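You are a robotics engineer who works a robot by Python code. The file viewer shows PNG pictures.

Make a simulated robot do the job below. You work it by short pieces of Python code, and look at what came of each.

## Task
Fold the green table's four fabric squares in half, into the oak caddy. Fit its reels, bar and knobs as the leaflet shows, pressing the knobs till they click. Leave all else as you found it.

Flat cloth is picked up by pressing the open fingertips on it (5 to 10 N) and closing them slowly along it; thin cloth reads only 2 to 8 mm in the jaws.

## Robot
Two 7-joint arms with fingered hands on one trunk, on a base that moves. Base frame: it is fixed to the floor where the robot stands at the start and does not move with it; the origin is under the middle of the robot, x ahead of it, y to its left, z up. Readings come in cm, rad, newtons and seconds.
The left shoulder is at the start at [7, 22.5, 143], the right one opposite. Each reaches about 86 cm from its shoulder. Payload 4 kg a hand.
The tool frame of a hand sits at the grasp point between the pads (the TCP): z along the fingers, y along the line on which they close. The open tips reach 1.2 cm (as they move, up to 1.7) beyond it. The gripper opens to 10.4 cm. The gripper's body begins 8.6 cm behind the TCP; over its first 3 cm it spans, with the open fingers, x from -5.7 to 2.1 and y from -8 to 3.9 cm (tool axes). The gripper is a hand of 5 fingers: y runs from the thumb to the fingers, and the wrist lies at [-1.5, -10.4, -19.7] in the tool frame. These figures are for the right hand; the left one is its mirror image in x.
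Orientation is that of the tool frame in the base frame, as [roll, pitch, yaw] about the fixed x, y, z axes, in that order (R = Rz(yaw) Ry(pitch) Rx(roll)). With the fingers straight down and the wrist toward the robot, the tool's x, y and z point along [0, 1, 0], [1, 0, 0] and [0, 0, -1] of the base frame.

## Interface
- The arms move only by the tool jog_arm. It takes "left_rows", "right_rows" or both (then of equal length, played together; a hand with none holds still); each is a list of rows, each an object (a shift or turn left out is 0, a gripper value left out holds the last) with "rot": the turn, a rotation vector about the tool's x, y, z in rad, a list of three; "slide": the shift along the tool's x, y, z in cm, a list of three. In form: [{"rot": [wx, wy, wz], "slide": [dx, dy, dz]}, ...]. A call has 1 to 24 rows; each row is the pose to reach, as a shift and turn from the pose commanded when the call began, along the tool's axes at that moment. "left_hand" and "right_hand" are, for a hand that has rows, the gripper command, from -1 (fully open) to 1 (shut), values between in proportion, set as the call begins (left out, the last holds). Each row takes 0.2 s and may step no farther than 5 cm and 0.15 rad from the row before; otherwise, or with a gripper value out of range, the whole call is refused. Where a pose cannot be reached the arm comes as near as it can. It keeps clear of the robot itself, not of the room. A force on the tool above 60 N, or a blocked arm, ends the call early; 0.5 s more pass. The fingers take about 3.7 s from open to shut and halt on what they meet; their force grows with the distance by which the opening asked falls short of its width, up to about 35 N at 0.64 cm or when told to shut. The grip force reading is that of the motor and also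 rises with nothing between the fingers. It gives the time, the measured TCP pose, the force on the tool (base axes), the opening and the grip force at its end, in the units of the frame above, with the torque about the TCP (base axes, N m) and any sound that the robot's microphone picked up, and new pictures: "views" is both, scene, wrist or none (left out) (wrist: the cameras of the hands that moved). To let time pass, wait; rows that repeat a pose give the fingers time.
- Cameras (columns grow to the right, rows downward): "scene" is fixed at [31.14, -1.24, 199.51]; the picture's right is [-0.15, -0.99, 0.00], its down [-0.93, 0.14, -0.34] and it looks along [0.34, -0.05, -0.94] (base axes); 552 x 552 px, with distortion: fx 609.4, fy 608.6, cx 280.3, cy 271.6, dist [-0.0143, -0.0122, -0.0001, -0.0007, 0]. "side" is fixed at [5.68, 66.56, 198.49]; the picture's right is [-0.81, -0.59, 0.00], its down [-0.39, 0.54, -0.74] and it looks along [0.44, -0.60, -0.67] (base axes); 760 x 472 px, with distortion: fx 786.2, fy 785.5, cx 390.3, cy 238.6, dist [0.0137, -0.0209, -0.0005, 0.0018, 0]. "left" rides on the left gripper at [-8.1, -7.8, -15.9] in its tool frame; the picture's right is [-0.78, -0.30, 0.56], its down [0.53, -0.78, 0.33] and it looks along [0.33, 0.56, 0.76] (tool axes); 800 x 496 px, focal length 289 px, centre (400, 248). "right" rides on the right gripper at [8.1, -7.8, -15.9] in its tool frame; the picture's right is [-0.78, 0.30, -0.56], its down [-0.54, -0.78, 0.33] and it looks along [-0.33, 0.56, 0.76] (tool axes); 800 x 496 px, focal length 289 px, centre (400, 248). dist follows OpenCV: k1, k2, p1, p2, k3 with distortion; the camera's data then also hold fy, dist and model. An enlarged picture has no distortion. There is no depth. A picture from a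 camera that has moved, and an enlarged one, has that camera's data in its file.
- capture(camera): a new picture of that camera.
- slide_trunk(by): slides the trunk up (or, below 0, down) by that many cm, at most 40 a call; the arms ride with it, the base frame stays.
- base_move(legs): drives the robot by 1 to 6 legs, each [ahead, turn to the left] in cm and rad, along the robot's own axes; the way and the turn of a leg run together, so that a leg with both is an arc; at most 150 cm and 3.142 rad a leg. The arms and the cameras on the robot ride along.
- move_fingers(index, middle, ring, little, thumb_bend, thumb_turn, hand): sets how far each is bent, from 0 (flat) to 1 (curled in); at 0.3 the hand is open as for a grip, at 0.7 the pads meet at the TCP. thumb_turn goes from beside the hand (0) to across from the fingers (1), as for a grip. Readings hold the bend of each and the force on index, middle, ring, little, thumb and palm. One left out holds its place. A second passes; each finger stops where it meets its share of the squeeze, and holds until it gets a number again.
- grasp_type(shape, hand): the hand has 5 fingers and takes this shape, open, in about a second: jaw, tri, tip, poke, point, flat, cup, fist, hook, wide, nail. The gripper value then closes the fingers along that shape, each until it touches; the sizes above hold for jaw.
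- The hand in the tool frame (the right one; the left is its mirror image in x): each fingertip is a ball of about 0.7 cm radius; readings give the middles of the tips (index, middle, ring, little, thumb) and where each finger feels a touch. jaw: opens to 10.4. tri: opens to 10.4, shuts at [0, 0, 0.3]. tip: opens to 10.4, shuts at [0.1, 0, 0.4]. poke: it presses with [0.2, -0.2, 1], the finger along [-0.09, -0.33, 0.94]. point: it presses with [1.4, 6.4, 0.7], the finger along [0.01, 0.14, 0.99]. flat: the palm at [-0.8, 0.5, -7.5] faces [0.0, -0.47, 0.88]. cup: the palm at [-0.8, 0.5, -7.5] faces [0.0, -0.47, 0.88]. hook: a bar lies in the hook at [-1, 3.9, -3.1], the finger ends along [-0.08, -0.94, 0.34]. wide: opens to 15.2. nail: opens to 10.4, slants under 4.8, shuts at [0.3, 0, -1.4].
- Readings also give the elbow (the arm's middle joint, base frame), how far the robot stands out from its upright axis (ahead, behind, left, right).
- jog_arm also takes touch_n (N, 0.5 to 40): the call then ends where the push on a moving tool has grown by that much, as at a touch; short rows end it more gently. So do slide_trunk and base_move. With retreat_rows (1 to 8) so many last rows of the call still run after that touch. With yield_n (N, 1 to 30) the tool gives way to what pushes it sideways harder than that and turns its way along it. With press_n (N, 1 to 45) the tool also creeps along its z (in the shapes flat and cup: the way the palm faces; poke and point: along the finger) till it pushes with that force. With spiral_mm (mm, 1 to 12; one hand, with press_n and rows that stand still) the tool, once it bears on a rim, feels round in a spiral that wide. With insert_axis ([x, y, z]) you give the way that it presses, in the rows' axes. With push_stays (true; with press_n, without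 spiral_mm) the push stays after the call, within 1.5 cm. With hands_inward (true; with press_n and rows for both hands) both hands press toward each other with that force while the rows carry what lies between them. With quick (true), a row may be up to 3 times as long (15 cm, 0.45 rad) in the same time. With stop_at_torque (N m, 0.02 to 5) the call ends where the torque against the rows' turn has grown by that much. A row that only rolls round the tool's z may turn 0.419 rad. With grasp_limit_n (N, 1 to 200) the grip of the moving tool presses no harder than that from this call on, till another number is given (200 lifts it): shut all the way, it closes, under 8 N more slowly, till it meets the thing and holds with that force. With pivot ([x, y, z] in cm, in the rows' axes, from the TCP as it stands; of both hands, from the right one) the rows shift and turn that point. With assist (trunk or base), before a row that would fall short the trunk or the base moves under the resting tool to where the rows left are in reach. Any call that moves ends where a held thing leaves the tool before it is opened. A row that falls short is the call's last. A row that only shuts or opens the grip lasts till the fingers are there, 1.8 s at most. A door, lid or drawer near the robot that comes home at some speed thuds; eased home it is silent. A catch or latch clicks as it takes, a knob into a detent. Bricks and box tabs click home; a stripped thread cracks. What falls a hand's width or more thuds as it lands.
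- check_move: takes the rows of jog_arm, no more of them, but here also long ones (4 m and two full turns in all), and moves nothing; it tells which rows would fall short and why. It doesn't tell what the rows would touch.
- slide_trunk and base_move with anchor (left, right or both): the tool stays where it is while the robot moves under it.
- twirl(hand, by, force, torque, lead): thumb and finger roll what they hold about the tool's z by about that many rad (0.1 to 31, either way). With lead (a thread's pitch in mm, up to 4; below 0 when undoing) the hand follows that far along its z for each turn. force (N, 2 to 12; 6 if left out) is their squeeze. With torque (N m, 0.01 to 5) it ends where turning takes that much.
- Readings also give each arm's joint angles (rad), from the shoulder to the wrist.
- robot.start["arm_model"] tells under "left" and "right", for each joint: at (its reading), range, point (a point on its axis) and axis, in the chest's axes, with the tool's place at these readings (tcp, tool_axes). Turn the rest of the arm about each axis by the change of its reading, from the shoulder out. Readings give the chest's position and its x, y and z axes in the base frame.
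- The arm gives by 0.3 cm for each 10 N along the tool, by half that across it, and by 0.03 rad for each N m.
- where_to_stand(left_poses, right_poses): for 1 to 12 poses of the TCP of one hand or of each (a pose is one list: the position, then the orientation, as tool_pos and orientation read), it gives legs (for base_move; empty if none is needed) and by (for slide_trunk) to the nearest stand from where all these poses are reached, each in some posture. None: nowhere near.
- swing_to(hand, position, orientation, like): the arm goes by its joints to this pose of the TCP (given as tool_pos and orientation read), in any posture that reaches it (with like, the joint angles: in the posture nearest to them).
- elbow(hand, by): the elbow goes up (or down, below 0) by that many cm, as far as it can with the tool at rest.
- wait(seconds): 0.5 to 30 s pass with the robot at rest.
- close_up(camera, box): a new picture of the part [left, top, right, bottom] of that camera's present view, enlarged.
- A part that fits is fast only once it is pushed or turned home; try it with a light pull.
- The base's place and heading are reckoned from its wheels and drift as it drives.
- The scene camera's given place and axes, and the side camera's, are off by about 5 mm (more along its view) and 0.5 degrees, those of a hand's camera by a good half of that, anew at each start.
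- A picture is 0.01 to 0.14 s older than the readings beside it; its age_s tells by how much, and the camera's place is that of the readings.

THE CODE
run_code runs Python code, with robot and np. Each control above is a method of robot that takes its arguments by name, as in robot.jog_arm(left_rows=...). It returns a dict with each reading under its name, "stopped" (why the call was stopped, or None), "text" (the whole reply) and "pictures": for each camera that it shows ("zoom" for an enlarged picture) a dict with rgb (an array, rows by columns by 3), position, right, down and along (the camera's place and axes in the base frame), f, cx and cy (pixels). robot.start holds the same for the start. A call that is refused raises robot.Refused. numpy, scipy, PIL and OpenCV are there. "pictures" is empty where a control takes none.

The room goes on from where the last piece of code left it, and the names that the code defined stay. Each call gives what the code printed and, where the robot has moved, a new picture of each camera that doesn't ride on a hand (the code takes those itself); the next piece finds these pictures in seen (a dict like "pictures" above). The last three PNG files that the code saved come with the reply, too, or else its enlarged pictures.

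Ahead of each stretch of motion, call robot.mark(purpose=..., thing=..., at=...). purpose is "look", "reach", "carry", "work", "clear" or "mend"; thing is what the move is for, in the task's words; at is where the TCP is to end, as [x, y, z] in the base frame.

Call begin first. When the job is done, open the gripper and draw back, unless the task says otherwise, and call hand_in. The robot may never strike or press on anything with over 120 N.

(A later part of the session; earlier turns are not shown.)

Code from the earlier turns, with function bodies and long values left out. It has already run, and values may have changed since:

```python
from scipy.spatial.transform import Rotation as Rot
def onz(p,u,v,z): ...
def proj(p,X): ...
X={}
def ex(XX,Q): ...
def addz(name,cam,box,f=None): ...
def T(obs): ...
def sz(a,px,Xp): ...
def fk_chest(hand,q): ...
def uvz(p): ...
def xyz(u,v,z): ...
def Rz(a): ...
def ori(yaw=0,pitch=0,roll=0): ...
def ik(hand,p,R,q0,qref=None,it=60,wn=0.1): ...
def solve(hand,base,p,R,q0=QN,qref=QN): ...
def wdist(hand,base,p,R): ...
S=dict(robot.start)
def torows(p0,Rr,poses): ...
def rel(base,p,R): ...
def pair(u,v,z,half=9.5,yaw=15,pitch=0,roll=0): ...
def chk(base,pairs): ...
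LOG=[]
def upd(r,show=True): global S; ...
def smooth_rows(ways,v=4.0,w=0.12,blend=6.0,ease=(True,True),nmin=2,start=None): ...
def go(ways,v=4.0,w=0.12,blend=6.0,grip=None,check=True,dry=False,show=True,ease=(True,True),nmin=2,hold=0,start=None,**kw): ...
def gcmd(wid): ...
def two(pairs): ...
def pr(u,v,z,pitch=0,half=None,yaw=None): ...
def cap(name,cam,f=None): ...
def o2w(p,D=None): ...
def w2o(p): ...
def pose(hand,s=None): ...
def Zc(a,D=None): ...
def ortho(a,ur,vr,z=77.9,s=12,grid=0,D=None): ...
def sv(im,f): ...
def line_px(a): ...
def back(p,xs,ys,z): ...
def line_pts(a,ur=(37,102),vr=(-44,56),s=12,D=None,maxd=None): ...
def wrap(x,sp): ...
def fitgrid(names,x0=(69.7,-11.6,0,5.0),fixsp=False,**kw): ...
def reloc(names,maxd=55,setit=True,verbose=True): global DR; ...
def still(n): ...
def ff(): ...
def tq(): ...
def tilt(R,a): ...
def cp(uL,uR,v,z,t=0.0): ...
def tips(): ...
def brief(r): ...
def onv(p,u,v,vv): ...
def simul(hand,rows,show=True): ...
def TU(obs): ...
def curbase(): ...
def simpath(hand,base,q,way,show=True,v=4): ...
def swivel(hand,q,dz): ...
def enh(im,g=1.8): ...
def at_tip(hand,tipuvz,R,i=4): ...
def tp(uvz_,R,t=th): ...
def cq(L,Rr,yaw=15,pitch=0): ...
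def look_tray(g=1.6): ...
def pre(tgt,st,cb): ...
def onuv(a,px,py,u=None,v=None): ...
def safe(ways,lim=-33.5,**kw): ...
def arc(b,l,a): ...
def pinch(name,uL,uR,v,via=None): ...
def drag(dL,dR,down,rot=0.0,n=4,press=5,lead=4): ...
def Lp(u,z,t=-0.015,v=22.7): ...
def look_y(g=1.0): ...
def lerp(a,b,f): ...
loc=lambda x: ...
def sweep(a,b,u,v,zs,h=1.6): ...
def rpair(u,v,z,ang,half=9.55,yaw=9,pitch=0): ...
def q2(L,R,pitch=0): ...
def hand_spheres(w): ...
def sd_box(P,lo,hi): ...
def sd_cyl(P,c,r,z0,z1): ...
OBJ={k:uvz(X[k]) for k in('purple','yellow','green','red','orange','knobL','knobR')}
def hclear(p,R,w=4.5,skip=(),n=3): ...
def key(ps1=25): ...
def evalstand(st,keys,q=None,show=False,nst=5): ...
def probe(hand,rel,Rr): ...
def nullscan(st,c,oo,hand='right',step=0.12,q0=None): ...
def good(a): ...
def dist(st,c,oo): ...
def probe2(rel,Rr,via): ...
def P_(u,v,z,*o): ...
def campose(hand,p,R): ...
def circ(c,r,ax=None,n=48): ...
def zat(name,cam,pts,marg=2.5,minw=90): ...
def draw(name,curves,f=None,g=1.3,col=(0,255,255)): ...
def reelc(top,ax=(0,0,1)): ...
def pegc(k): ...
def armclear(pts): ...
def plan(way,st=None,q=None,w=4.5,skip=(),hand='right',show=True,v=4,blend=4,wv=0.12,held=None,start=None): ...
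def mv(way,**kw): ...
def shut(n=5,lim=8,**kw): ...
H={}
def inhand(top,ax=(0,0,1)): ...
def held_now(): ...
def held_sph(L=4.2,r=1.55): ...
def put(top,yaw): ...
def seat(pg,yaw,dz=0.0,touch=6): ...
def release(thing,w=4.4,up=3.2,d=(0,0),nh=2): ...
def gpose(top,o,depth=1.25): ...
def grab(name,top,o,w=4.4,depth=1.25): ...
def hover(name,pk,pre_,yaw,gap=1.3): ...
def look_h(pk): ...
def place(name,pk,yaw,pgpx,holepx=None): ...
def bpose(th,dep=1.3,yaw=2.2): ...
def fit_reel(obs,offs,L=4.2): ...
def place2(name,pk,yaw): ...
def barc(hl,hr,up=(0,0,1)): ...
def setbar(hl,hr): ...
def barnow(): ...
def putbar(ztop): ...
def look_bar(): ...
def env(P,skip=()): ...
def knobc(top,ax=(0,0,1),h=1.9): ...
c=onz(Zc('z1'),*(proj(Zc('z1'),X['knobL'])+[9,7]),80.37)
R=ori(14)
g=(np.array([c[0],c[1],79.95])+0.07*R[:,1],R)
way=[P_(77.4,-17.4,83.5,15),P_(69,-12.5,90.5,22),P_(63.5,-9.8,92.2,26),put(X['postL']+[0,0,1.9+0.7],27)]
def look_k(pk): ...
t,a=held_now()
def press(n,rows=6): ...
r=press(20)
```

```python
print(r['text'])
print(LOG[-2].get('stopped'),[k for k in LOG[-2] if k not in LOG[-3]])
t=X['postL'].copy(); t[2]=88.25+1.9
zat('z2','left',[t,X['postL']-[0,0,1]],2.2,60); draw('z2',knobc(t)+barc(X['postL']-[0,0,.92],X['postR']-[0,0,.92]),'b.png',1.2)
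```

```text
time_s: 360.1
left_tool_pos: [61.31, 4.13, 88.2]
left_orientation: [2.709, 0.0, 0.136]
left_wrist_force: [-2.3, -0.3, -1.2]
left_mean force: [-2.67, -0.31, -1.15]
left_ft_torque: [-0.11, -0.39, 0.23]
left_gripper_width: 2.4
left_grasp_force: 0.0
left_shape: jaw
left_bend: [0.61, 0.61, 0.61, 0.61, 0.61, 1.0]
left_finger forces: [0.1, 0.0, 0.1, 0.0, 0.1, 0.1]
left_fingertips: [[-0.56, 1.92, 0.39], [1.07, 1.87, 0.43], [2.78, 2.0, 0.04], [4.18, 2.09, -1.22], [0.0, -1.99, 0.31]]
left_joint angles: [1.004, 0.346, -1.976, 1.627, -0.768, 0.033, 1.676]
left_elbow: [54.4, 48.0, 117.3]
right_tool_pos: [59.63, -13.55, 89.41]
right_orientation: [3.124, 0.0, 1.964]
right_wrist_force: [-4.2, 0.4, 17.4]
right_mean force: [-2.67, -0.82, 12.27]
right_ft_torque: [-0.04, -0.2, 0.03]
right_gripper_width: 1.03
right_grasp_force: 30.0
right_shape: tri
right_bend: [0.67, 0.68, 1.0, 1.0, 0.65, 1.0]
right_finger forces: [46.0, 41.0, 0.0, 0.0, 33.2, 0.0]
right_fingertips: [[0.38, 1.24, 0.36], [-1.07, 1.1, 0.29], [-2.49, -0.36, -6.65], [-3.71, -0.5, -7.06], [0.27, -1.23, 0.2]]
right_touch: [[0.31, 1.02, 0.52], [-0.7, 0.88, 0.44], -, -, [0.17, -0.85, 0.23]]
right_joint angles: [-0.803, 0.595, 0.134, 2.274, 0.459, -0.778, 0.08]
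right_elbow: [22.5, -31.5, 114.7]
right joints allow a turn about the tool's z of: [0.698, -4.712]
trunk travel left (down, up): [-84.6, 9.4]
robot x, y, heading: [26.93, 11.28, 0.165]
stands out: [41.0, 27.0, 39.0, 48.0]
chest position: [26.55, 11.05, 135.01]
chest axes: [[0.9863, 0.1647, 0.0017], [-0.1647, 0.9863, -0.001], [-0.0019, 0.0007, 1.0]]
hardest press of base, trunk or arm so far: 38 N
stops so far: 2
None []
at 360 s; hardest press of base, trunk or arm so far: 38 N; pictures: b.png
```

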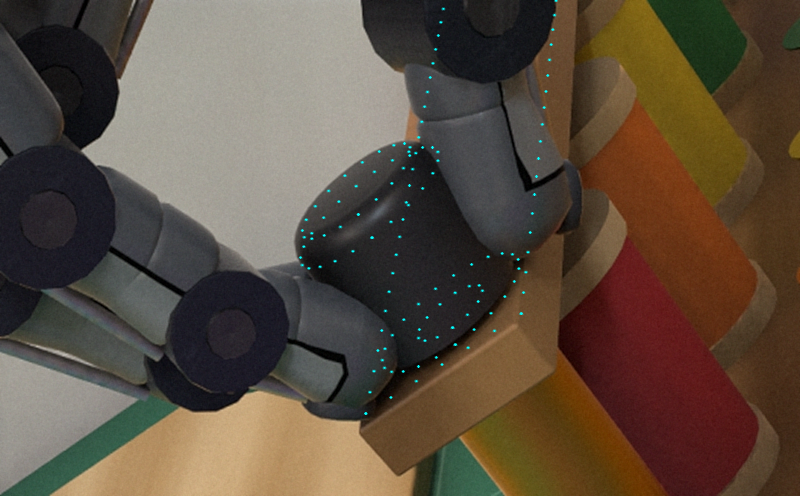

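```python
p,R=pose('right')
robot.mark(purpose='work',thing='left knob',at=(X['postL']+[0,0,2.0]).tolist())
poses=[(p+[0,0,dz],R) for dz in(0.3,0.55,0.7,1.4,2.6,3.5)]
r=upd(robot.jog_arm(right_rows=torows(p,R,poses),right_hand=gcmd(2.9)),False); print(r.get('stopped'),uvz(pose('right')[0]).round(2),r['right_gripper_width'],r['right_wrist_force'])
r=upd(robot.grasp_type(shape='poke',hand='right'),False); print(r['right_fingertips'],r['right_gripper_width'])
t=X['postL'].copy(); t[2]=88.25+1.9
zat('z2','left',[t+[0,0,1.5],X['postL']-[0,0,1]],2.4,60); draw('z2',knobc(t)+barc(X['postL']-[0,0,.92],X['postR']-[0,0,.92]),'b.png',1.2)
zat('z1','right',[t+[0,0,1.5],X['postL']-[0,0,1]],2.6,70); draw('z1',knobc(t),'a.png')
```

```text
None [60.3  -9.01 92.07] 3.06 [-1.2, 0.3, 0.2]
[[0.2, 0.24, 0.33], [-0.84, -0.38, -4.42], [-2.53, -0.73, -4.87], [-3.79, -0.96, -5.59], [1.3, 0.14, -3.71]] 0.0
at 363 s; hardest press of base, trunk or arm so far: 38 N; pictures: scene, side, b.png, a.png
```

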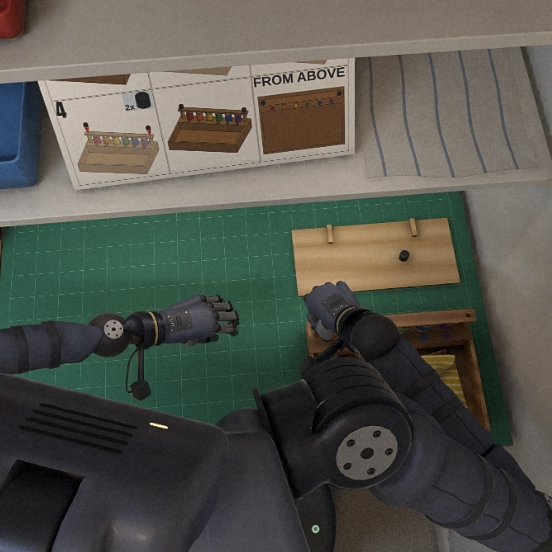

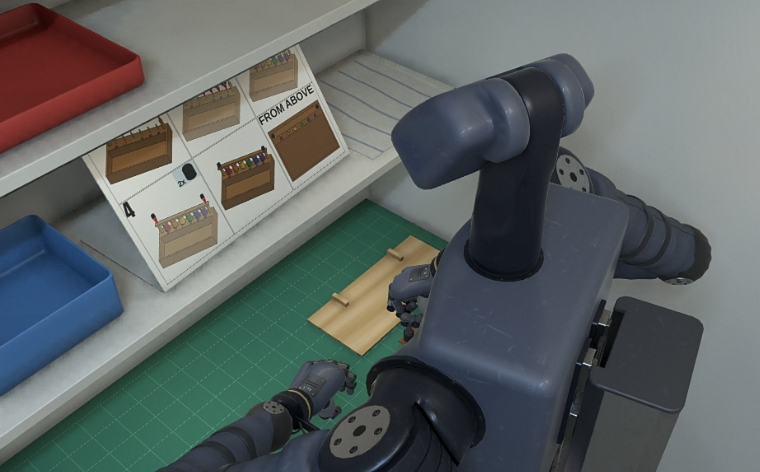

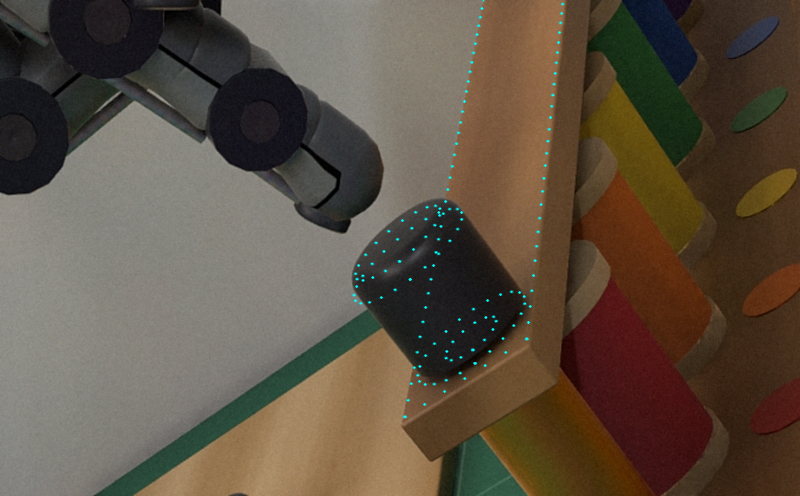

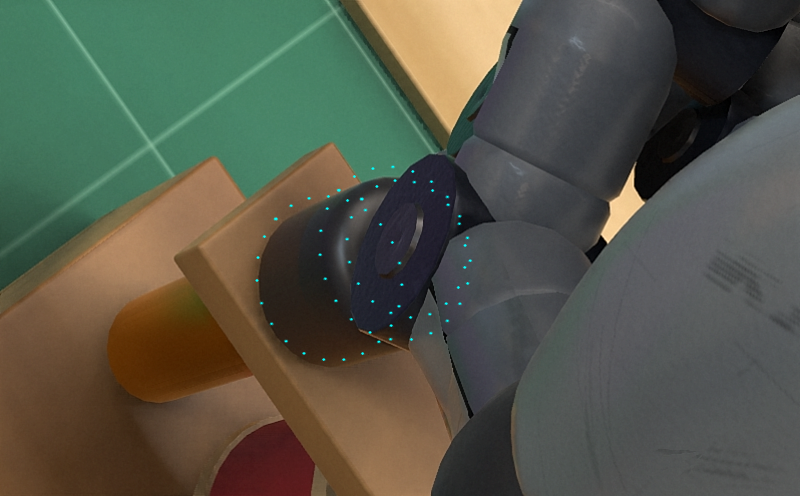

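```python
DP=np.array([-0.09,-0.33,0.94]); DP/=np.linalg.norm(DP)
def pokepose(pk,yaw,gap):
    R=ori(yaw); a=R@DP; k=np.cross(a,[0,0,-1]); R=Rot.from_rotvec(k/np.linalg.norm(k)*np.arcsin(np.linalg.norm(k))).as_matrix()@R
    c=X[pk].copy(); c[2]=90.25+0.72+gap
    return c-R@[0.2,0.15,0.33],R
way=[pokepose('postL',27,0.25)]
plan(way,w=0.5,skip=('postL',))
robot.mark(purpose='work',thing='left knob',at=pokepose('postL',27,-0.1)[0].tolist())
mv(way,w=0.11)
def press(n,rows=6):
    r=upd(robot.jog_arm(right_rows=still(rows),press_n=n),False)
    print('t',r['time_s'],r.get('stopped'),'TCP',uvz(pose('right')[0]).round(2),'F',r['right_wrist_force'],'mean',r.get('right_mean force'),'tips',np.array(r['right_fingertips'])[[0,1,4]].tolist(),'ff',r['right_finger forces'],'touch',r.get('right_touch'))
    print({k:v for k,v in r.items() if k not in LOG[-2] and k not in('pictures','text')},[l for l in r['text'].split('\n') if 'click' in l or 'sound' in l or 'heard' in l or 'microphone' in l]); return r
r=press(30,8)
zat('z2','left',[t+[0,0,1.5],X['postL']-[0,0,1]],2.4,60); draw('z2',knobc(t)+barc(X['postL']-[0,0,.92],X['postR']-[0,0,.92]),'b.png',1.2)
```

```text
5 rows err 0.00 hand (1.8, 'bar2', 'ttip') arm (7.2, 'wall', 'elbow') jmargin (0.12, 1) q2min 0.61 elb [ 22. -32. 120.] q [-1.03  0.66  0.19  2.21  0.67 -0.19 -0.04]
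right elbow min v -32.4 min z 115.9 end elbow [ 22. -32. 120.] wrist min v -19.4 maxerr 0.0 q [-1.03  0.66  0.19  2.21  0.67 -0.19 -0.03]
t 365.1 stop None | R [60.39 -9.3  91.46] F [-1.9, 0.1, 0.6] w 0.0 g 0.1 elb [ 23. -33. 120.] cz 135.0 q [-1.03  0.68  0.19  2.2   0.67 -0.18 -0.02] {'hardest press of base, trunk or arm so far': '38 N'}
t 367.2 None TCP [60.49 -9.13 90.93] F [-3.7, -3.7, 30.0] mean [-2.75, -1.78, 22.79] tips [[0.2, -0.04, 0.16], [-0.79, -0.38, -4.61], [0.68, -0.24, -4.14]] ff [28.8, 0.0, 0.0, 0.1, 0.0, 0.1] touch [[0.07, 0.24, 0.84], None, None, None, None]
{'left_mean force': [-2.5, -0.48, -0.77], 'right_mean force': [-2.75, -1.78, 22.79], 'right_touch': [[0.07, 0.24, 0.84], None, None, None, None], 'heard': 'snap'} ['heard: snap']
at 367 s; hardest press of base, trunk or arm so far: 38 N; pictures: scene, side, b.png
```

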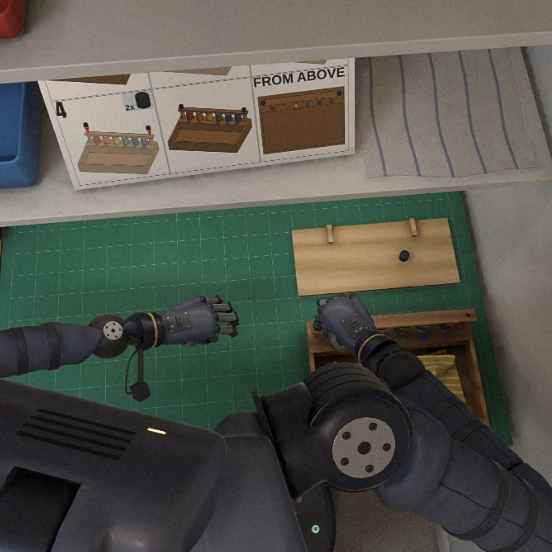

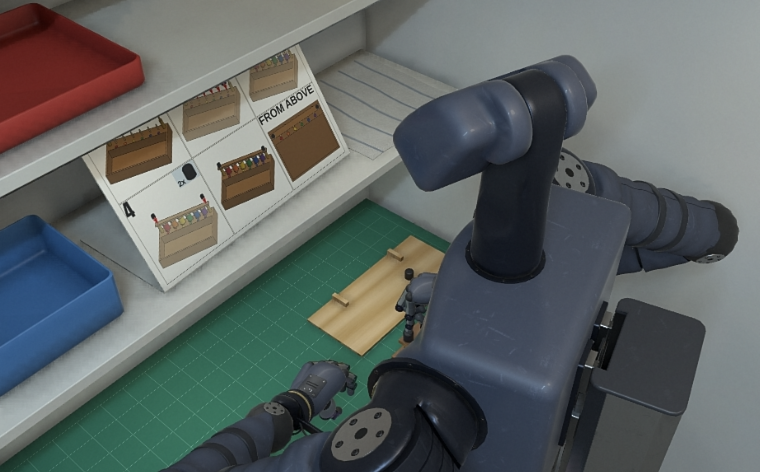

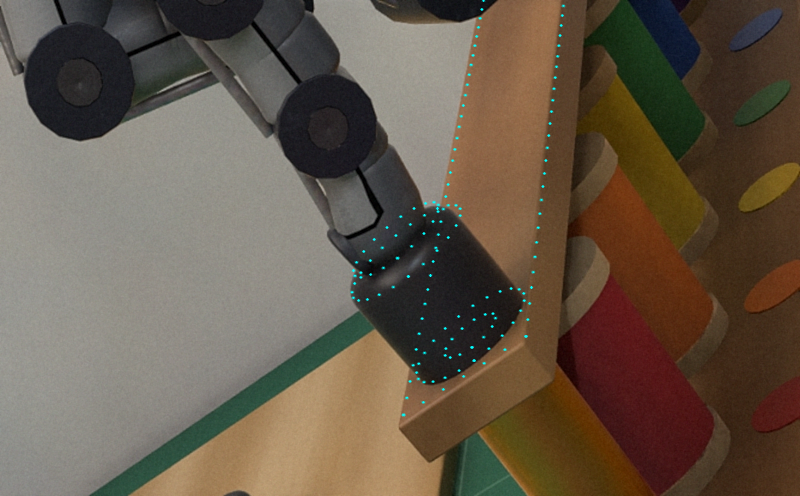

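```python
print([(i,r_['time_s'],r_['heard']) for i,r_ in enumerate(LOG) if 'heard' in r_])
def unpress(pk,yaw,defl=1.3):
    p,R=pose('right'); tg=(xyz(*uvz(X[pk])[:2],92.2+defl),ori(yaw))
    poses=[(p+[0,0,0.6],R),(p+[0,0,1.4],R)]+[lerp((p+[0,0,1.4],R),tg,f) for f in(0.3,0.65,0.9,1)]
    r=upd(robot.jog_arm(right_rows=torows(p,R,poses)),False); print(r.get('stopped'),uvz(pose('right')[0]).round(2),r['right_wrist_force'],r.get('heard'))
def lightgrip(pk,yaw):
    upd(robot.grasp_type(shape='tip',hand='right'),False)
    R=ori(yaw); c=X[pk].copy(); c[2]=90.1-0.75+0.35; c=c+0.15*R[:,1]
    p,Q=pose('right'); poses=[lerp((p,Q),(c,R),f) for f in 0.5-0.5*np.cos(np.pi*np.arange(1,12)/11)]
    upd(robot.jog_arm(right_rows=torows(p,Q,poses),right_hand=gcmd(2.9)),False); print(uvz(pose('right')[0]).round(2),S['right_gripper_width'],S['right_wrist_force'])
    shut(1,lim=3)
robot.mark(purpose='work',thing='left knob',at=(X['postL']+[0,0,0.6]).tolist())
unpress('postL',27)
for w_ in (10,6,3): print(hclear(xyz(60.44,-8.94,89.7),ori(27),w_,('postL',),2))
lightgrip('postL',27)
zat('z2','left',[t+[0,0,1.5],X['postL']-[0,0,1]],2.4,60); draw('z2',knobc(t)+barc(X['postL']-[0,0,.92],X['postR']-[0,0,.92]),'b.png',1.2)
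```

```text
[(139, 367.2, 'snap')]
None [60.34 -9.14 92.02] [-1.5, -0.8, -0.6] None
[(3.0, 'bar2', 'mDIP'), (3.5, 'red', 'ttip')]
[(1.6, 'bar2', 'ttip'), (2.3, 'red', 'ttip')]
[(0.6, 'bar2', 'ttip'), (1.9, 'red', 'ttip')]
[60.55 -8.84 89.73] 2.68 [-0.9, -1.0, -0.7]
t 375.6 None [60.54 -8.86 89.72] w 1.34 g 3.1 F [-1.0, -1.4, -0.6] tips [0.0, 1.35, 0.35] [0.01, -1.9, 0.26] ff [2.8, 0.1, 0.0, 0.0, 3.7, 0.1]
at 376 s; hardest press of base, trunk or arm so far: 38 N; pictures: scene, side, b.png
```

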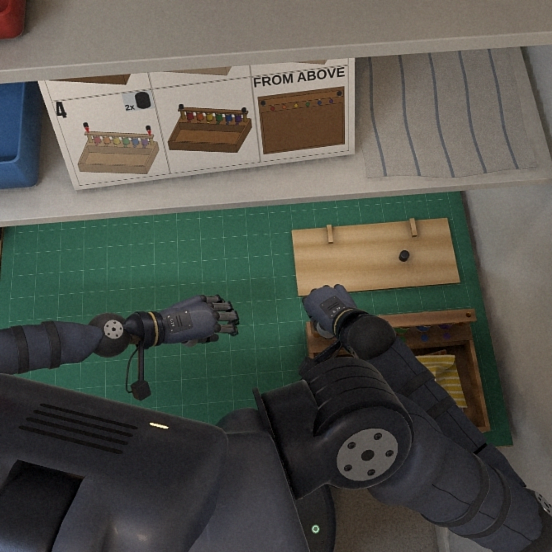

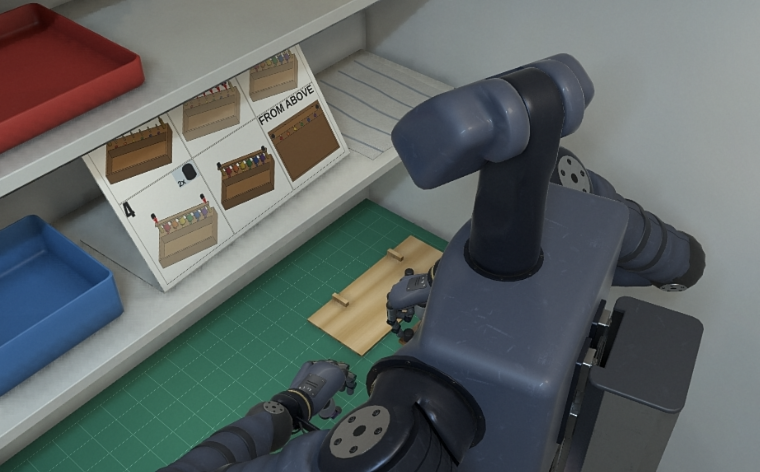

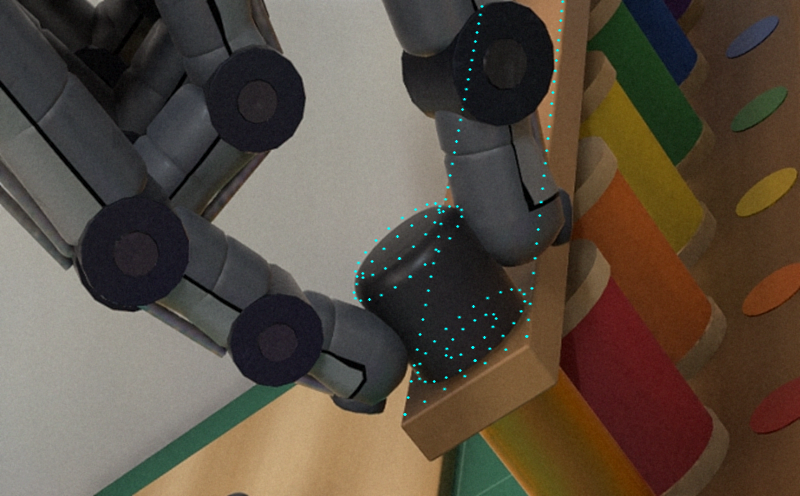

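```python
def pull(pk):
    p,R=pose('right')
    r=upd(robot.jog_arm(right_rows=torows(p,R,[(p+[0,0,d],R) for d in(0.12,0.25,0.35)])),False)
    print('t',r['time_s'],r.get('stopped'),r.get('heard'),'TCP',uvz(pose('right')[0]).round(2),'F',r['right_wrist_force'],'w',r['right_gripper_width'],'ff',r['right_finger forces'])
    t=X[pk].copy(); t[2]=90.15
    zat('z2','left',[t+[0,0,1.5],X[pk]-[0,0,1]],2.4,60); draw('z2',knobc(t)+barc(X['postL']-[0,0,.92],X['postR']-[0,0,.92]),'b.png',1.2)
    zat('z1','right',[t,X[pk]-[0,0,4]],2.6,70); draw('z1',knobc(t),'a.png')
pull('postL')
```

```text
t 376.5 None None TCP [60.55 -8.91 89.96] F [-0.4, 0.2, -5.0] w 1.32 ff [2.9, 0.0, 0.1, 0.0, 2.8, 0.0]
at 377 s; hardest press of base, trunk or arm so far: 38 N; pictures: scene, side, b.png, a.png
```

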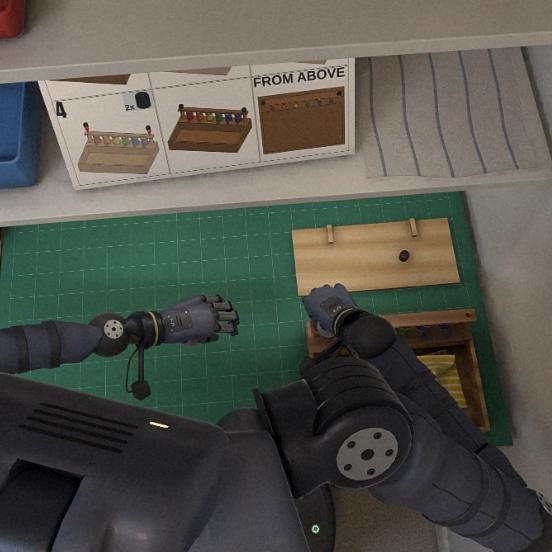

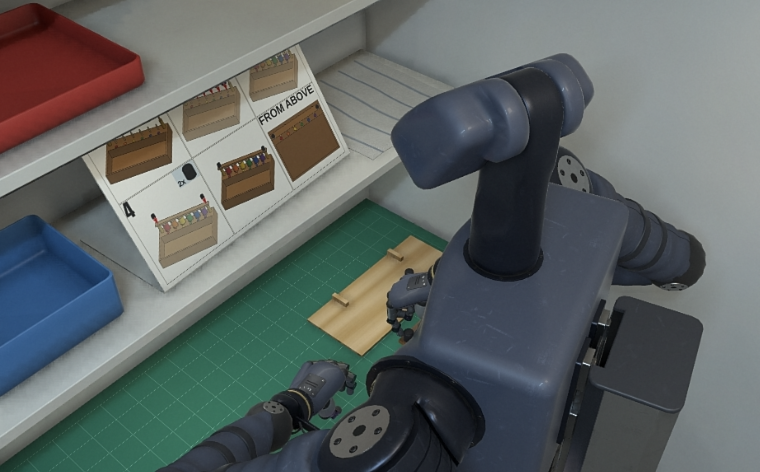

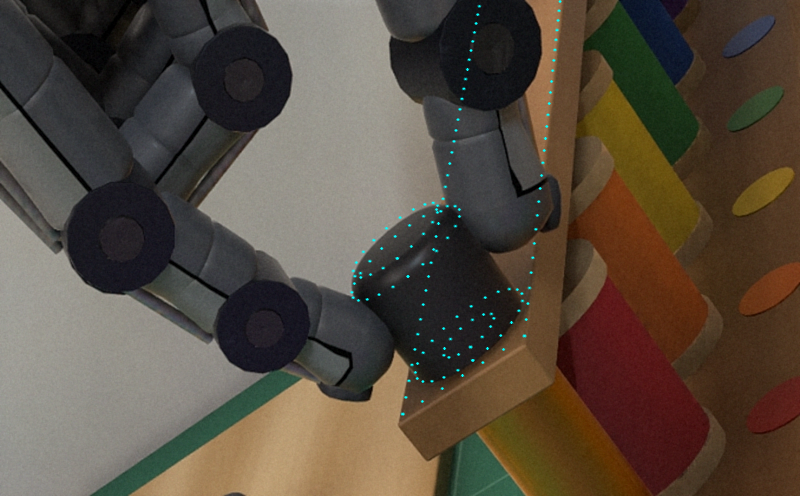

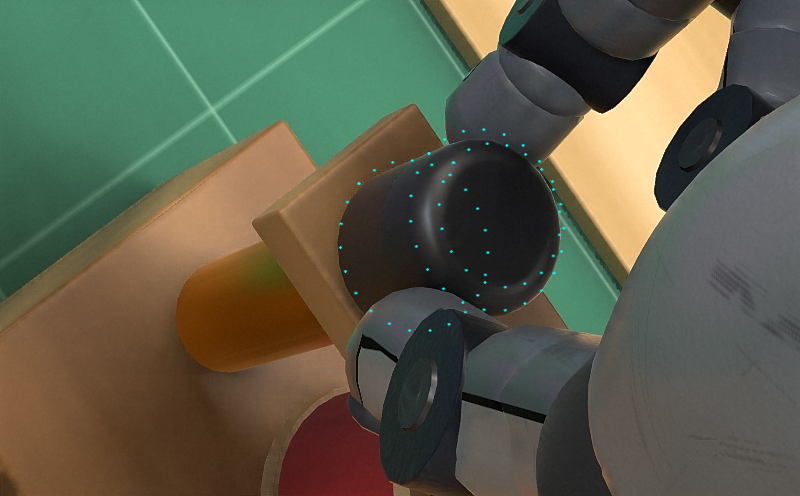

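```python
OBJ['knobL']=np.array([60.44,-8.94,90.12])
release('left knob',w=3.2,up=2.2,nh=1)
way=[P_(66,-14,91.5,18),P_(73.5,-25.5,87.5,2),P_(76.4,-29.15,83.4,-6)]
q=plan(way,w=3.2,v=3.5)
q=plan([P_(76.6,-29.26,80,-6),P_(76.3,-29.5,84,-6),P_(68,-35,91,-8),P_(60.42,-37.34,91.4,-10),P_(60.42,-37.34,89.9,-10)],q=q,w=2,skip=('knobR','postR'))
plan([pokepose('postR',-10,1.2),pokepose('postR',-10,0)],q=q,w=0.5,skip=('postR',))
robot.mark(purpose='reach',thing='right knob',at=xyz(76.58,-29.26,80.0).tolist())
mv(way,v=3.5,blend=4)
zat('z1','right',[X['knobR'],X['knobR']-[0,0,2]],3); draw('z1',knobc(X['knobR']),'a.png')
```

```text
released t 379.8 None [60.56 -8.86 92.33] w 2.9 {}
10 rows err 0.00 hand (1.3, 'knobL', 'ttip') arm (8.1, 'lamp', 'fore') jmargin (0.17, 4) q2min 0.63 elb [ 36. -29. 110.] q [-0.37  0.66  0.28  1.58  0.61 -0.74  0.2 ]
9 rows err 0.00 hand (0.6, 'bar2', 'itip') arm (4.3, 'wall', 'fore') jmargin (0.12, 1) q2min 0.58 elb [ 21. -31. 120.] q [-1.02  0.58  0.73  1.88  0.92 -0.63  0.05]
5 rows err 0.00 hand (0.8, 'bar2', 'ttip') arm (3.6, 'wall', 'fore') jmargin (0.03, 1) q2min 0.44 elb [ 17. -28. 120.] q [-1.08  0.44  0.72  1.82  1.67 -0.24 -0.73]
right elbow min v -31.0 min z 110.4 end elbow [ 36. -29. 110.] wrist min v -29.5 maxerr 0.0 q [-0.37  0.67  0.28  1.58  0.61 -0.74  0.2 ]
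t 382.2 stop None | R [ 76.44 -29.11  83.39] F [-0.6, 0.6, 0.5] w 2.9 g 0.1 elb [ 36. -29. 110.] cz 135.0 q [-0.37  0.67  0.27  1.57  0.61 -0.74  0.2 ] {'hardest press of base, trunk or arm so far': '38 N'}
at 382 s; hardest press of base, trunk or arm so far: 38 N; pictures: scene, side, a.png
```

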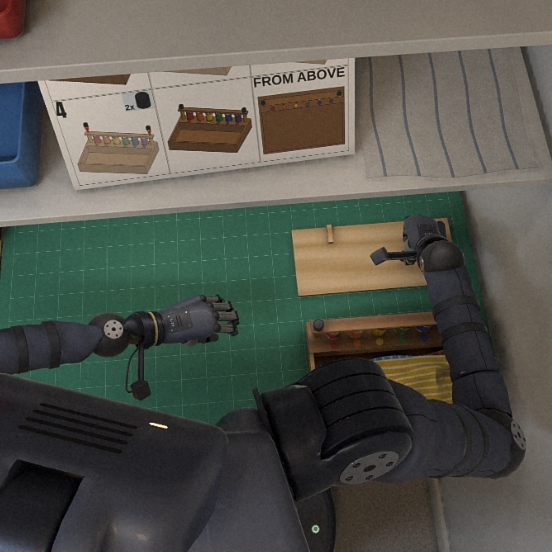

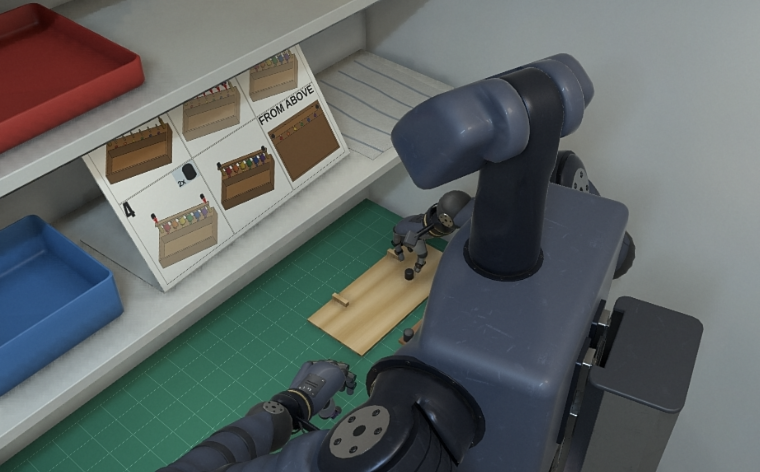

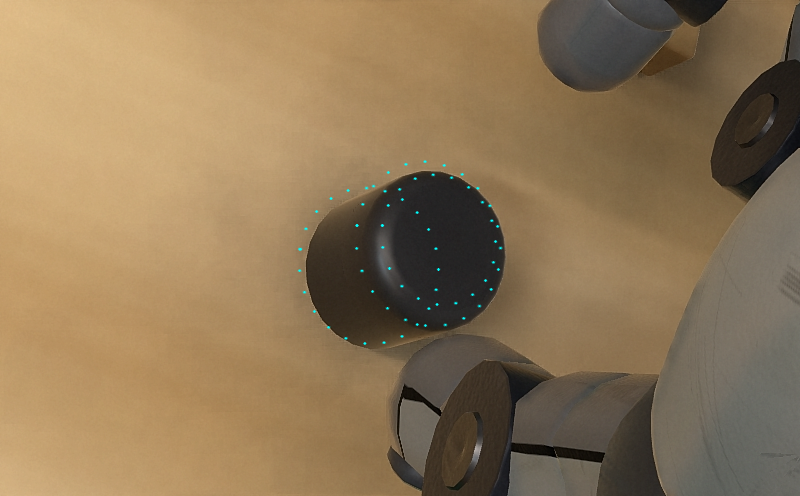

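```python
c=onz(Zc('z1'),*(proj(Zc('z1'),X['knobR'])+[5,8]),80.37); print(uvz(c).round(2)); X['knobR']=c
R=ori(-6); g=(np.array([c[0],c[1],80.0])+0.22*R[:,1],R)
robot.mark(purpose='reach',thing='right knob',at=g[0].tolist())
mv([(g[0]+[0,0,2],R),g],v=1.3,blend=0.8)
shut(1,lim=8)
zat('z1','right',[c,c-[0,0,2]],3); draw('z1',knobc(c),'a.png')
del OBJ['knobR']
for yw in (-10,-20,-30,-40):
    q=plan([P_(76.3,-29.5,84,-6),P_(68,-35,91,yw*.7),P_(60.42,-37.34,91.4,yw),P_(60.42,-37.34,89.9,yw)],w=2,skip=('postR',))
    plan([pokepose('postR',yw,1.2),pokepose('postR',yw,0)],q=q,w=0.5,skip=('postR',)); print(yw,hclear(xyz(60.42,-37.34,92),ori(yw),10.4,('postR',),2))
```

```text
[ 76.51 -29.36  80.37]
right elbow min v -29.1 min z 109.5 end elbow [ 37. -28. 110.] wrist min v -29.8 maxerr 0.0 q [-0.31  0.64  0.22  1.45  0.61 -0.66  0.15]
t 383.6 stop None | R [ 76.72 -29.45  79.99] F [-0.5, -0.9, 0.9] w 2.9 g 0.0 elb [ 37. -28. 110.] cz 135.0 q [-0.31  0.64  0.22  1.45  0.6  -0.66  0.16] {'hardest press of base, trunk or arm so far': '38 N'}
t 384.9 None [ 76.69 -29.44  80.  ] w 1.56 g 3.8 F [-0.6, -0.9, 0.7] tips [0.08, 1.29, 0.38] [0.04, -1.61, 0.32] ff [6.5, 0.0, 0.0, 0.1, 6.7, 0.0]
9 rows err 0.00 hand (0.6, 'bar2', 'itip') arm (4.3, 'wall', 'fore') jmargin (0.12, 1) q2min 0.58 elb [ 21. -31. 120.] q [-1.02  0.58  0.73  1.88  0.92 -0.63  0.05]
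5 rows err 0.00 hand (0.8, 'bar2', 'ttip') arm (3.6, 'wall', 'fore') jmargin (0.03, 1) q2min 0.44 elb [ 17. -28. 120.] q [-1.08  0.44  0.72  1.82  1.67 -0.24 -0.73]
-10 [(2.8, 'wall', 'palm'), (5.0, 'bar2', 'itip')]
9 rows err 0.00 hand (0.6, 'bar2', 'itip') arm (6.1, 'wall', 'fore') jmargin (0.21, 1) q2min 0.49 elb [ 21. -29. 117.] q [-0.93  0.49  0.74  1.93  0.7  -0.75  0.27]
5 rows err 0.00 hand (0.8, 'bar2', 'ttip') arm (6.2, 'wall', 'fore') jmargin (0.13, 1) q2min 0.35 elb [ 16. -26. 118.] q [-1.02  0.35  0.72  1.91  0.83 -0.24  0.11]
-20 [(2.7, 'wall', 'palm'), (4.8, 'bar2', 'ttip')]
9 rows err 0.00 hand (0.5, 'bar2', 'itip') arm (7.9, 'wall', 'fore') jmargin (0.3, 1) q2min 0.41 elb [ 21. -26. 114.] q [-0.85  0.41  0.75  1.97  0.52 -0.87  0.45]
5 rows err 0.00 hand (0.8, 'bar2', 'ttip') arm (8.1, 'wall', 'fore') jmargin (0.25, 1) q2min 0.19 elb [ 16. -21. 114.] q [-0.89  0.19  0.76  1.98  0.47 -0.4   0.37]
-30 [(2.6, 'wall', 'palm'), (4.4, 'bar2', 'ttip')]
9 rows err 0.00 hand (0.5, 'bar2', 'itip') arm (8.4, 'bar2', 'fore') jmargin (0.38, 1) q2min 0.35 elb [ 21. -24. 112.] q [-0.76  0.35  0.75  2.    0.36 -0.99  0.6 ]
5 rows err 0.00 hand (0.8, 'bar2', 'ttip') arm (9.9, 'wall', 'fore') jmargin (0.35, 1) q2min 0.09 elb [ 17. -17. 111.] q [-0.78  0.09  0.78  2.03  0.17 -0.54  0.6 ]
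-40 [(2.7, 'wall', 'palm'), (4.0, 'bar2', 'ttip')]
at 385 s; hardest press of base, trunk or arm so far: 38 N; pictures: scene, side, a.png
```

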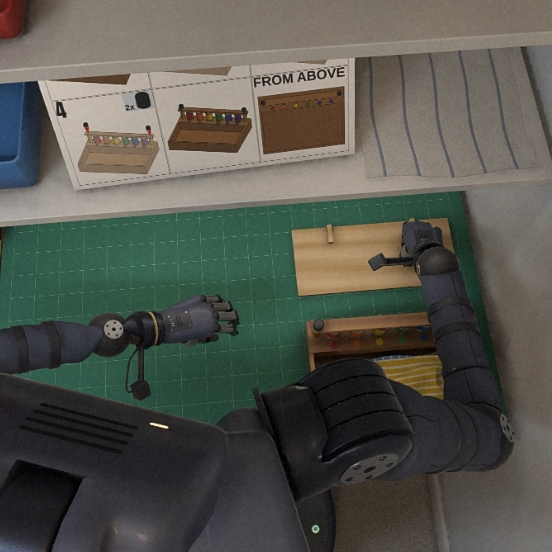

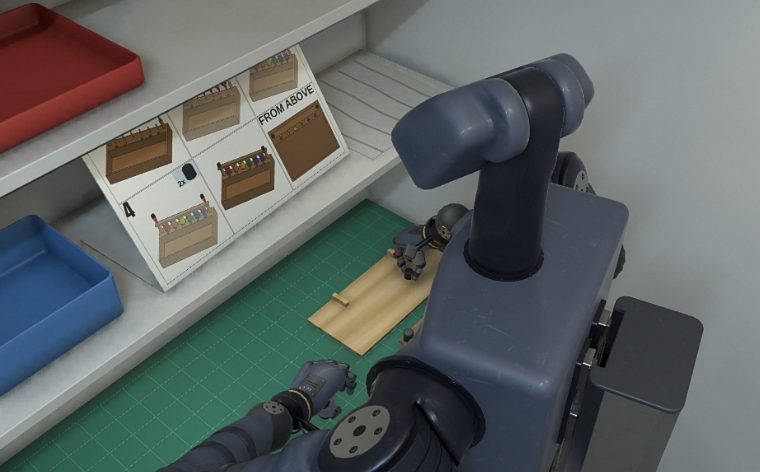

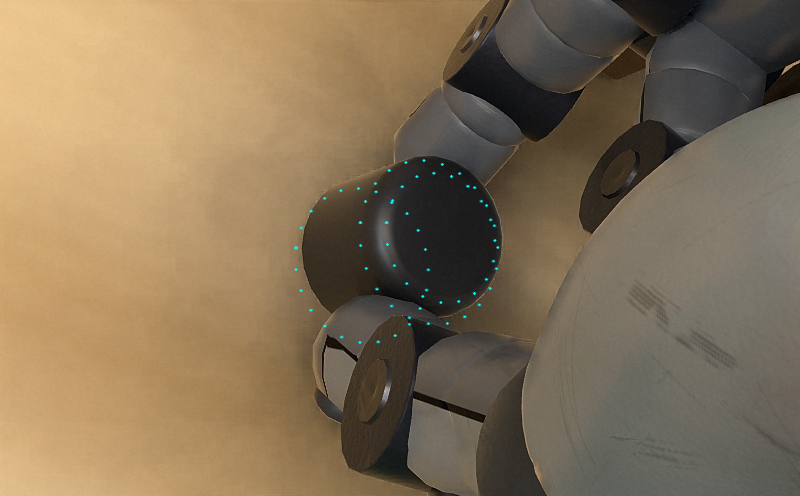

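```python
inhand(onz(Zc('z1'),*(proj(Zc('z1'),c)+[5,-6]),80.37)); H['lean']=(0,0); YR=-23
way=[P_(76.3,-29.7,83.5,-7),P_(68.5,-34,90.5,-16),P_(63.5,-36.6,92.2,-22),put(X['postR']+[0,0,1.9+0.7],YR)]
q=plan(way,w=2,held=np.array([[*(H['top']-H['ax']*1.0),1.1]]),v=3.3)
robot.mark(purpose='carry',thing='right knob',at=way[-1][0].tolist())
mv(way,v=3.3,blend=3)
look_k('postR'); print(uvz(held_now()[0]).round(2))
```

```text
in hand [ 0.03 -0.09 -0.37] [-0.007  0.    -1.   ]
10 rows err 0.00 hand (1.4, 'board', 'itip') arm (6.7, 'wall', 'fore') jmargin (0.23, 1) q2min 0.47 elb [ 20. -28. 116.] q [-0.92  0.47  0.77  1.98  0.65 -0.82  0.34] held (0.5, 'postR')
right elbow min v -30.4 min z 109.8 end elbow [ 20. -28. 116.] wrist min v -34.6 maxerr 0.0 q [-0.92  0.47  0.77  1.98  0.65 -0.82  0.33]
t 387.3 stop None | R [ 60.42 -37.43  91.39] F [-1.0, -1.5, -0.3] w 1.43 g 3.6 elb [ 20. -28. 116.] cz 135.0 q [-0.92  0.46  0.78  1.98  0.66 -0.82  0.32] {'hardest press of base, trunk or arm so far': '38 N'}
[ 60.35 -37.37  91.76]
at 387 s; hardest press of base, trunk or arm so far: 38 N; pictures: scene, side, a.png, b.png, c.png
```

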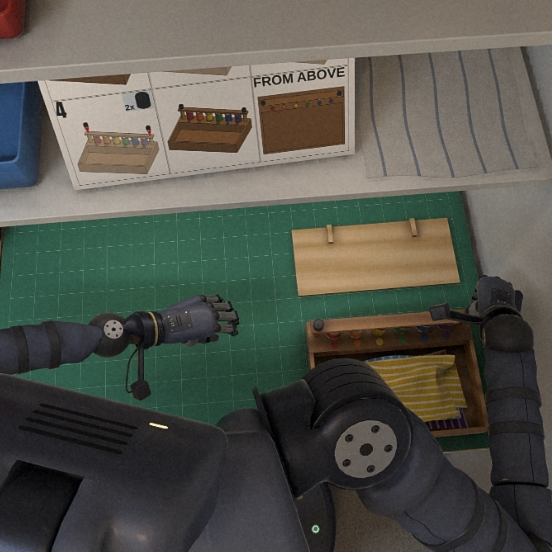

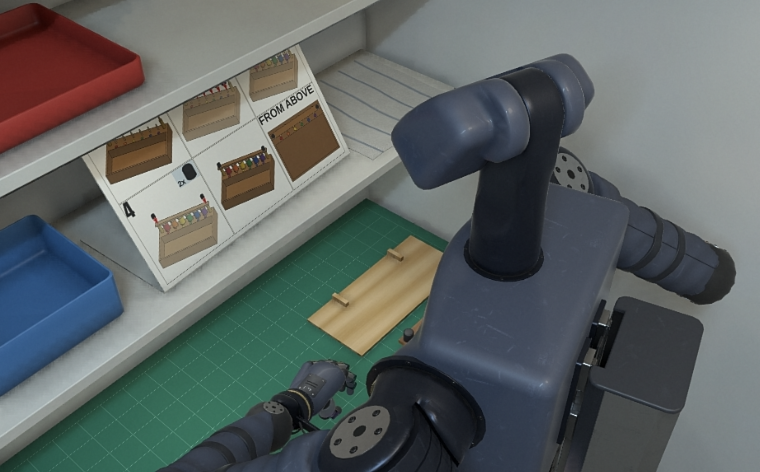

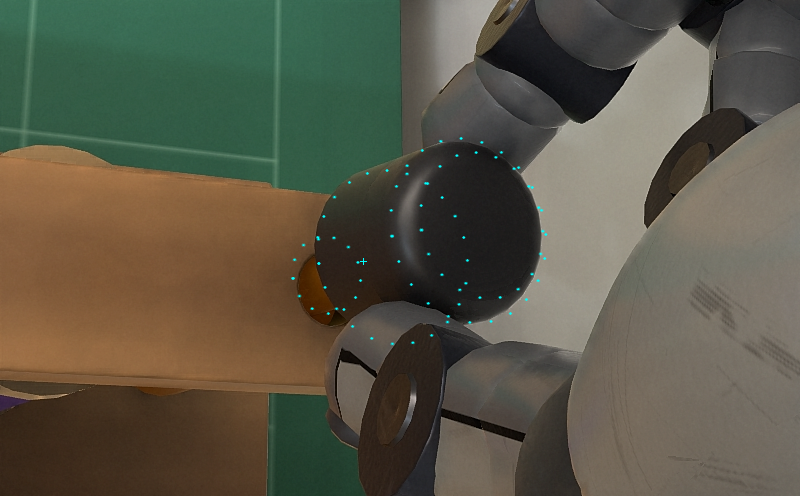

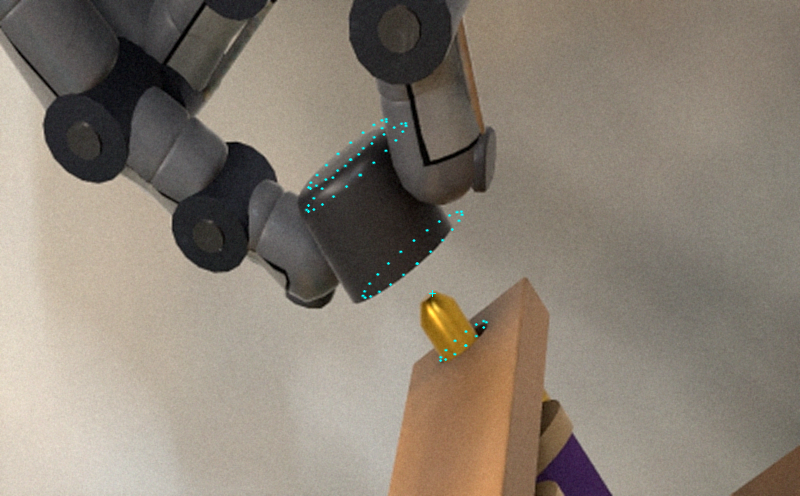

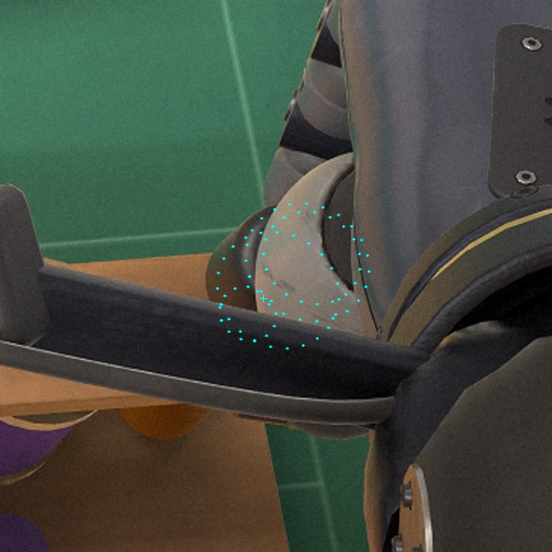

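```python
t,a=held_now(); inhand(t+xyz(0.13,0.12,0))
robot.mark(purpose='carry',thing='right knob',at=put(X['postR']+[0,0,1.1],YR)[0].tolist())
mv([put(X['postR']+[0,0,1.9+0.15],YR),put(X['postR']+[0,0,1.9-0.8],YR)],v=0.45,blend=0.2,touch_n=6)
look_k('postR'); print(uvz(held_now()[0]).round(2),LOG[-1].get('heard'))
```

```text
in hand [ 0.19 -0.01 -0.37] [-0.004  0.002 -1.   ]
right elbow min v -28.0 min z 115.7 end elbow [ 21. -28. 116.] wrist min v -34.7 maxerr 0.0 q [-0.9   0.45  0.75  1.94  0.65 -0.79  0.3 ]
t 388.9 stop None | R [ 60.41 -37.53  89.86] F [-2.4, 0.1, 0.6] w 1.43 g 3.6 elb [ 21. -28. 116.] cz 135.0 q [-0.89  0.45  0.75  1.94  0.64 -0.8   0.31] {'hardest press of base, trunk or arm so far': '38 N'}
[ 60.47 -37.34  90.23] None
at 389 s; hardest press of base, trunk or arm so far: 38 N; pictures: scene, side, a.png, b.png, c.png
```

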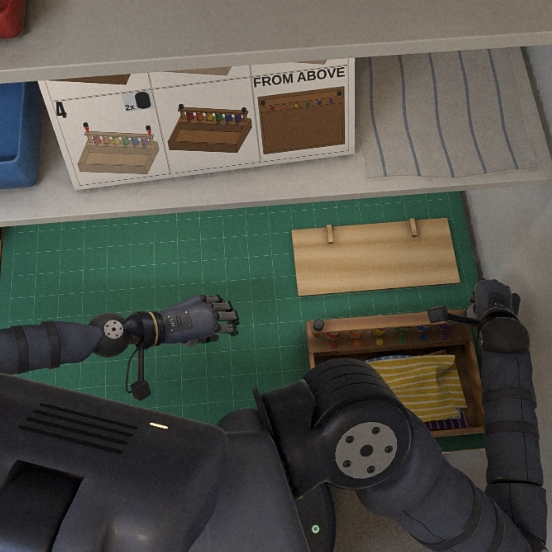

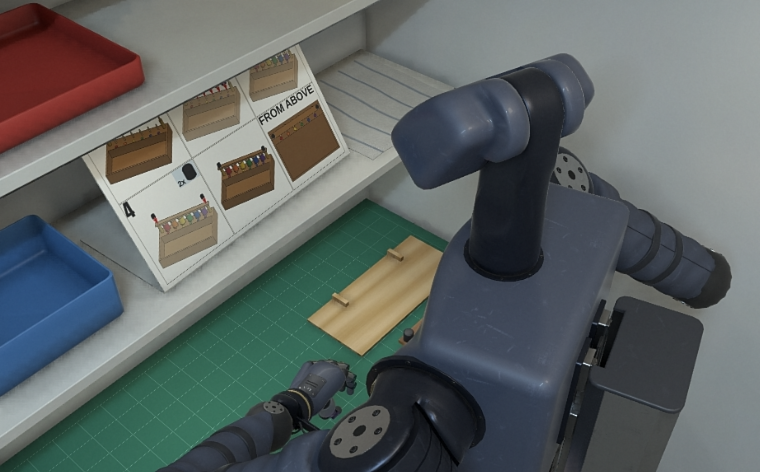

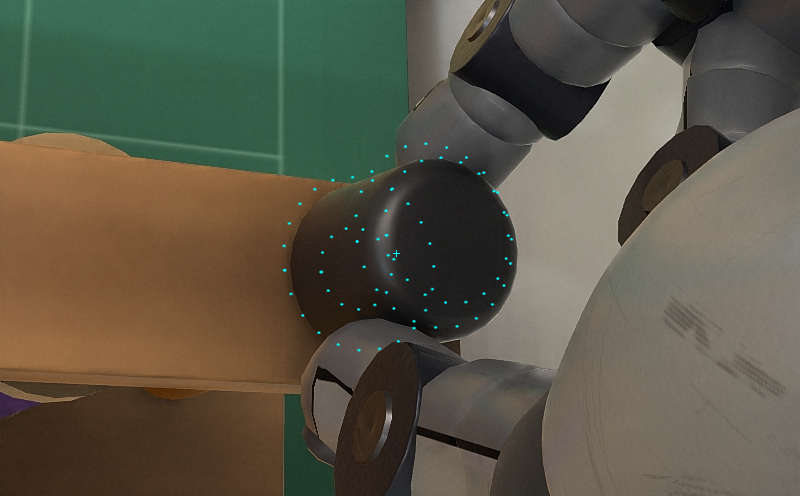

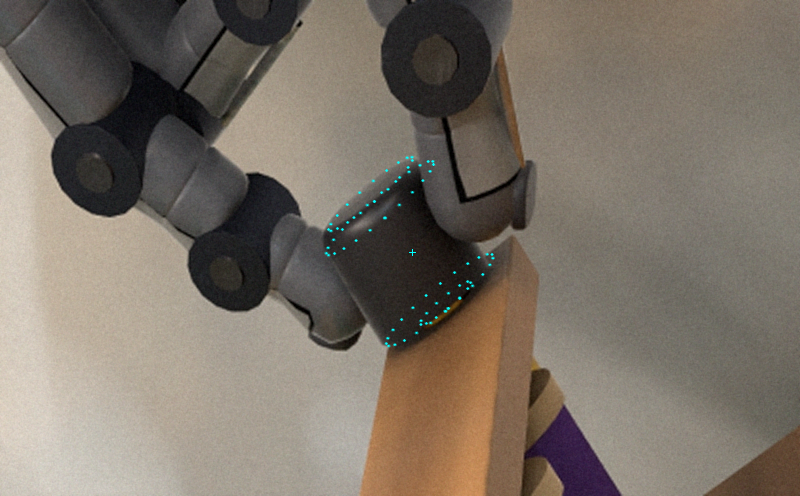

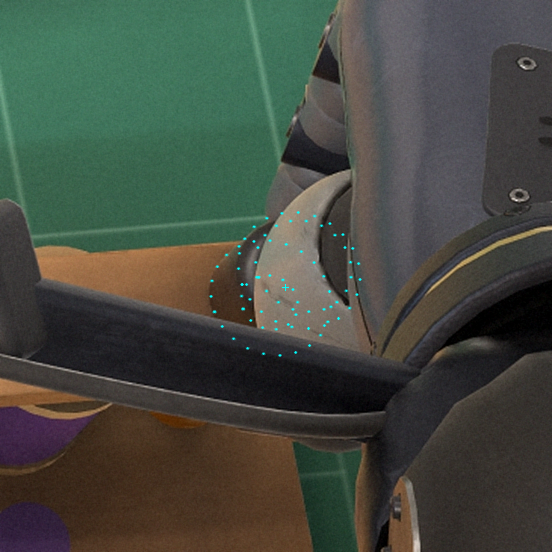

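```python
release('right knob',w=2.9,up=2.2,nh=1)
robot.mark(purpose='work',thing='right knob',at=pokepose('postR',YR,-0.1)[0].tolist())
upd(robot.grasp_type(shape='poke',hand='right'),False)
way=[pokepose('postR',YR,0.25)]
plan(way,w=0.5,skip=('postR',))
mv(way,w=0.11)
t=X['postR'].copy(); t[2]=90.15
zat('z2','left',[t+[0,0,1.5],X['postR']-[0,0,1]],2.4,60); draw('z2',knobc(t)+barc(X['postL']-[0,0,.92],X['postR']-[0,0,.92]),'a.png',1.2)
r=press(30,8)
zat('z2','left',[t+[0,0,1.5],X['postR']-[0,0,1]],2.4,60); draw('z2',knobc(t)+barc(X['postL']-[0,0,.92],X['postR']-[0,0,.92]),'b.png',1.2)
```

```text
released t 391.1 None [ 60.4  -37.51  92.1 ] w 2.75 {}
5 rows err 0.00 hand (1.8, 'bar2', 'ttip') arm (6.7, 'wall', 'fore') jmargin (0.19, 1) q2min 0.28 elb [ 16. -23. 116.] q [-0.96  0.28  0.76  1.94  0.76 -0.32  0.13]
right elbow min v -27.1 min z 115.3 end elbow [ 16. -23. 116.] wrist min v -34.6 maxerr 0.0 q [-0.96  0.28  0.76  1.94  0.76 -0.32  0.13]
t 394.4 stop None | R [ 60.15 -37.39  91.48] F [-0.4, 0.6, -0.9] w 0.0 g 0.2 elb [ 16. -23. 116.] cz 134.94 q [-0.96  0.28  0.76  1.94  0.77 -0.33  0.13] {'hardest press of base, trunk or arm so far': '38 N'}
t 396.1 None TCP [ 60.18 -37.43  90.95] F [-4.3, 0.1, 29.6] mean [-2.82, 0.18, 19.56] tips [[0.19, 0.15, 0.32], [-0.97, -0.45, -4.7], [0.59, -0.31, -4.1]] ff [31.0, 0.1, 0.0, 0.0, 0.1, 0.0] touch [[-0.07, 0.39, 1.04], None, None, None, None]
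{'left_mean force': [-2.3, 0.12, 0.31], 'right_mean force': [-2.82, 0.18, 19.56], 'right_touch': [[-0.07, 0.39, 1.04], None, None, None, None], 'heard': 'snap'} ['heard: snap']
at 396 s; hardest press of base, trunk or arm so far: 38 N; pictures: scene, side, a.png, b.png
```

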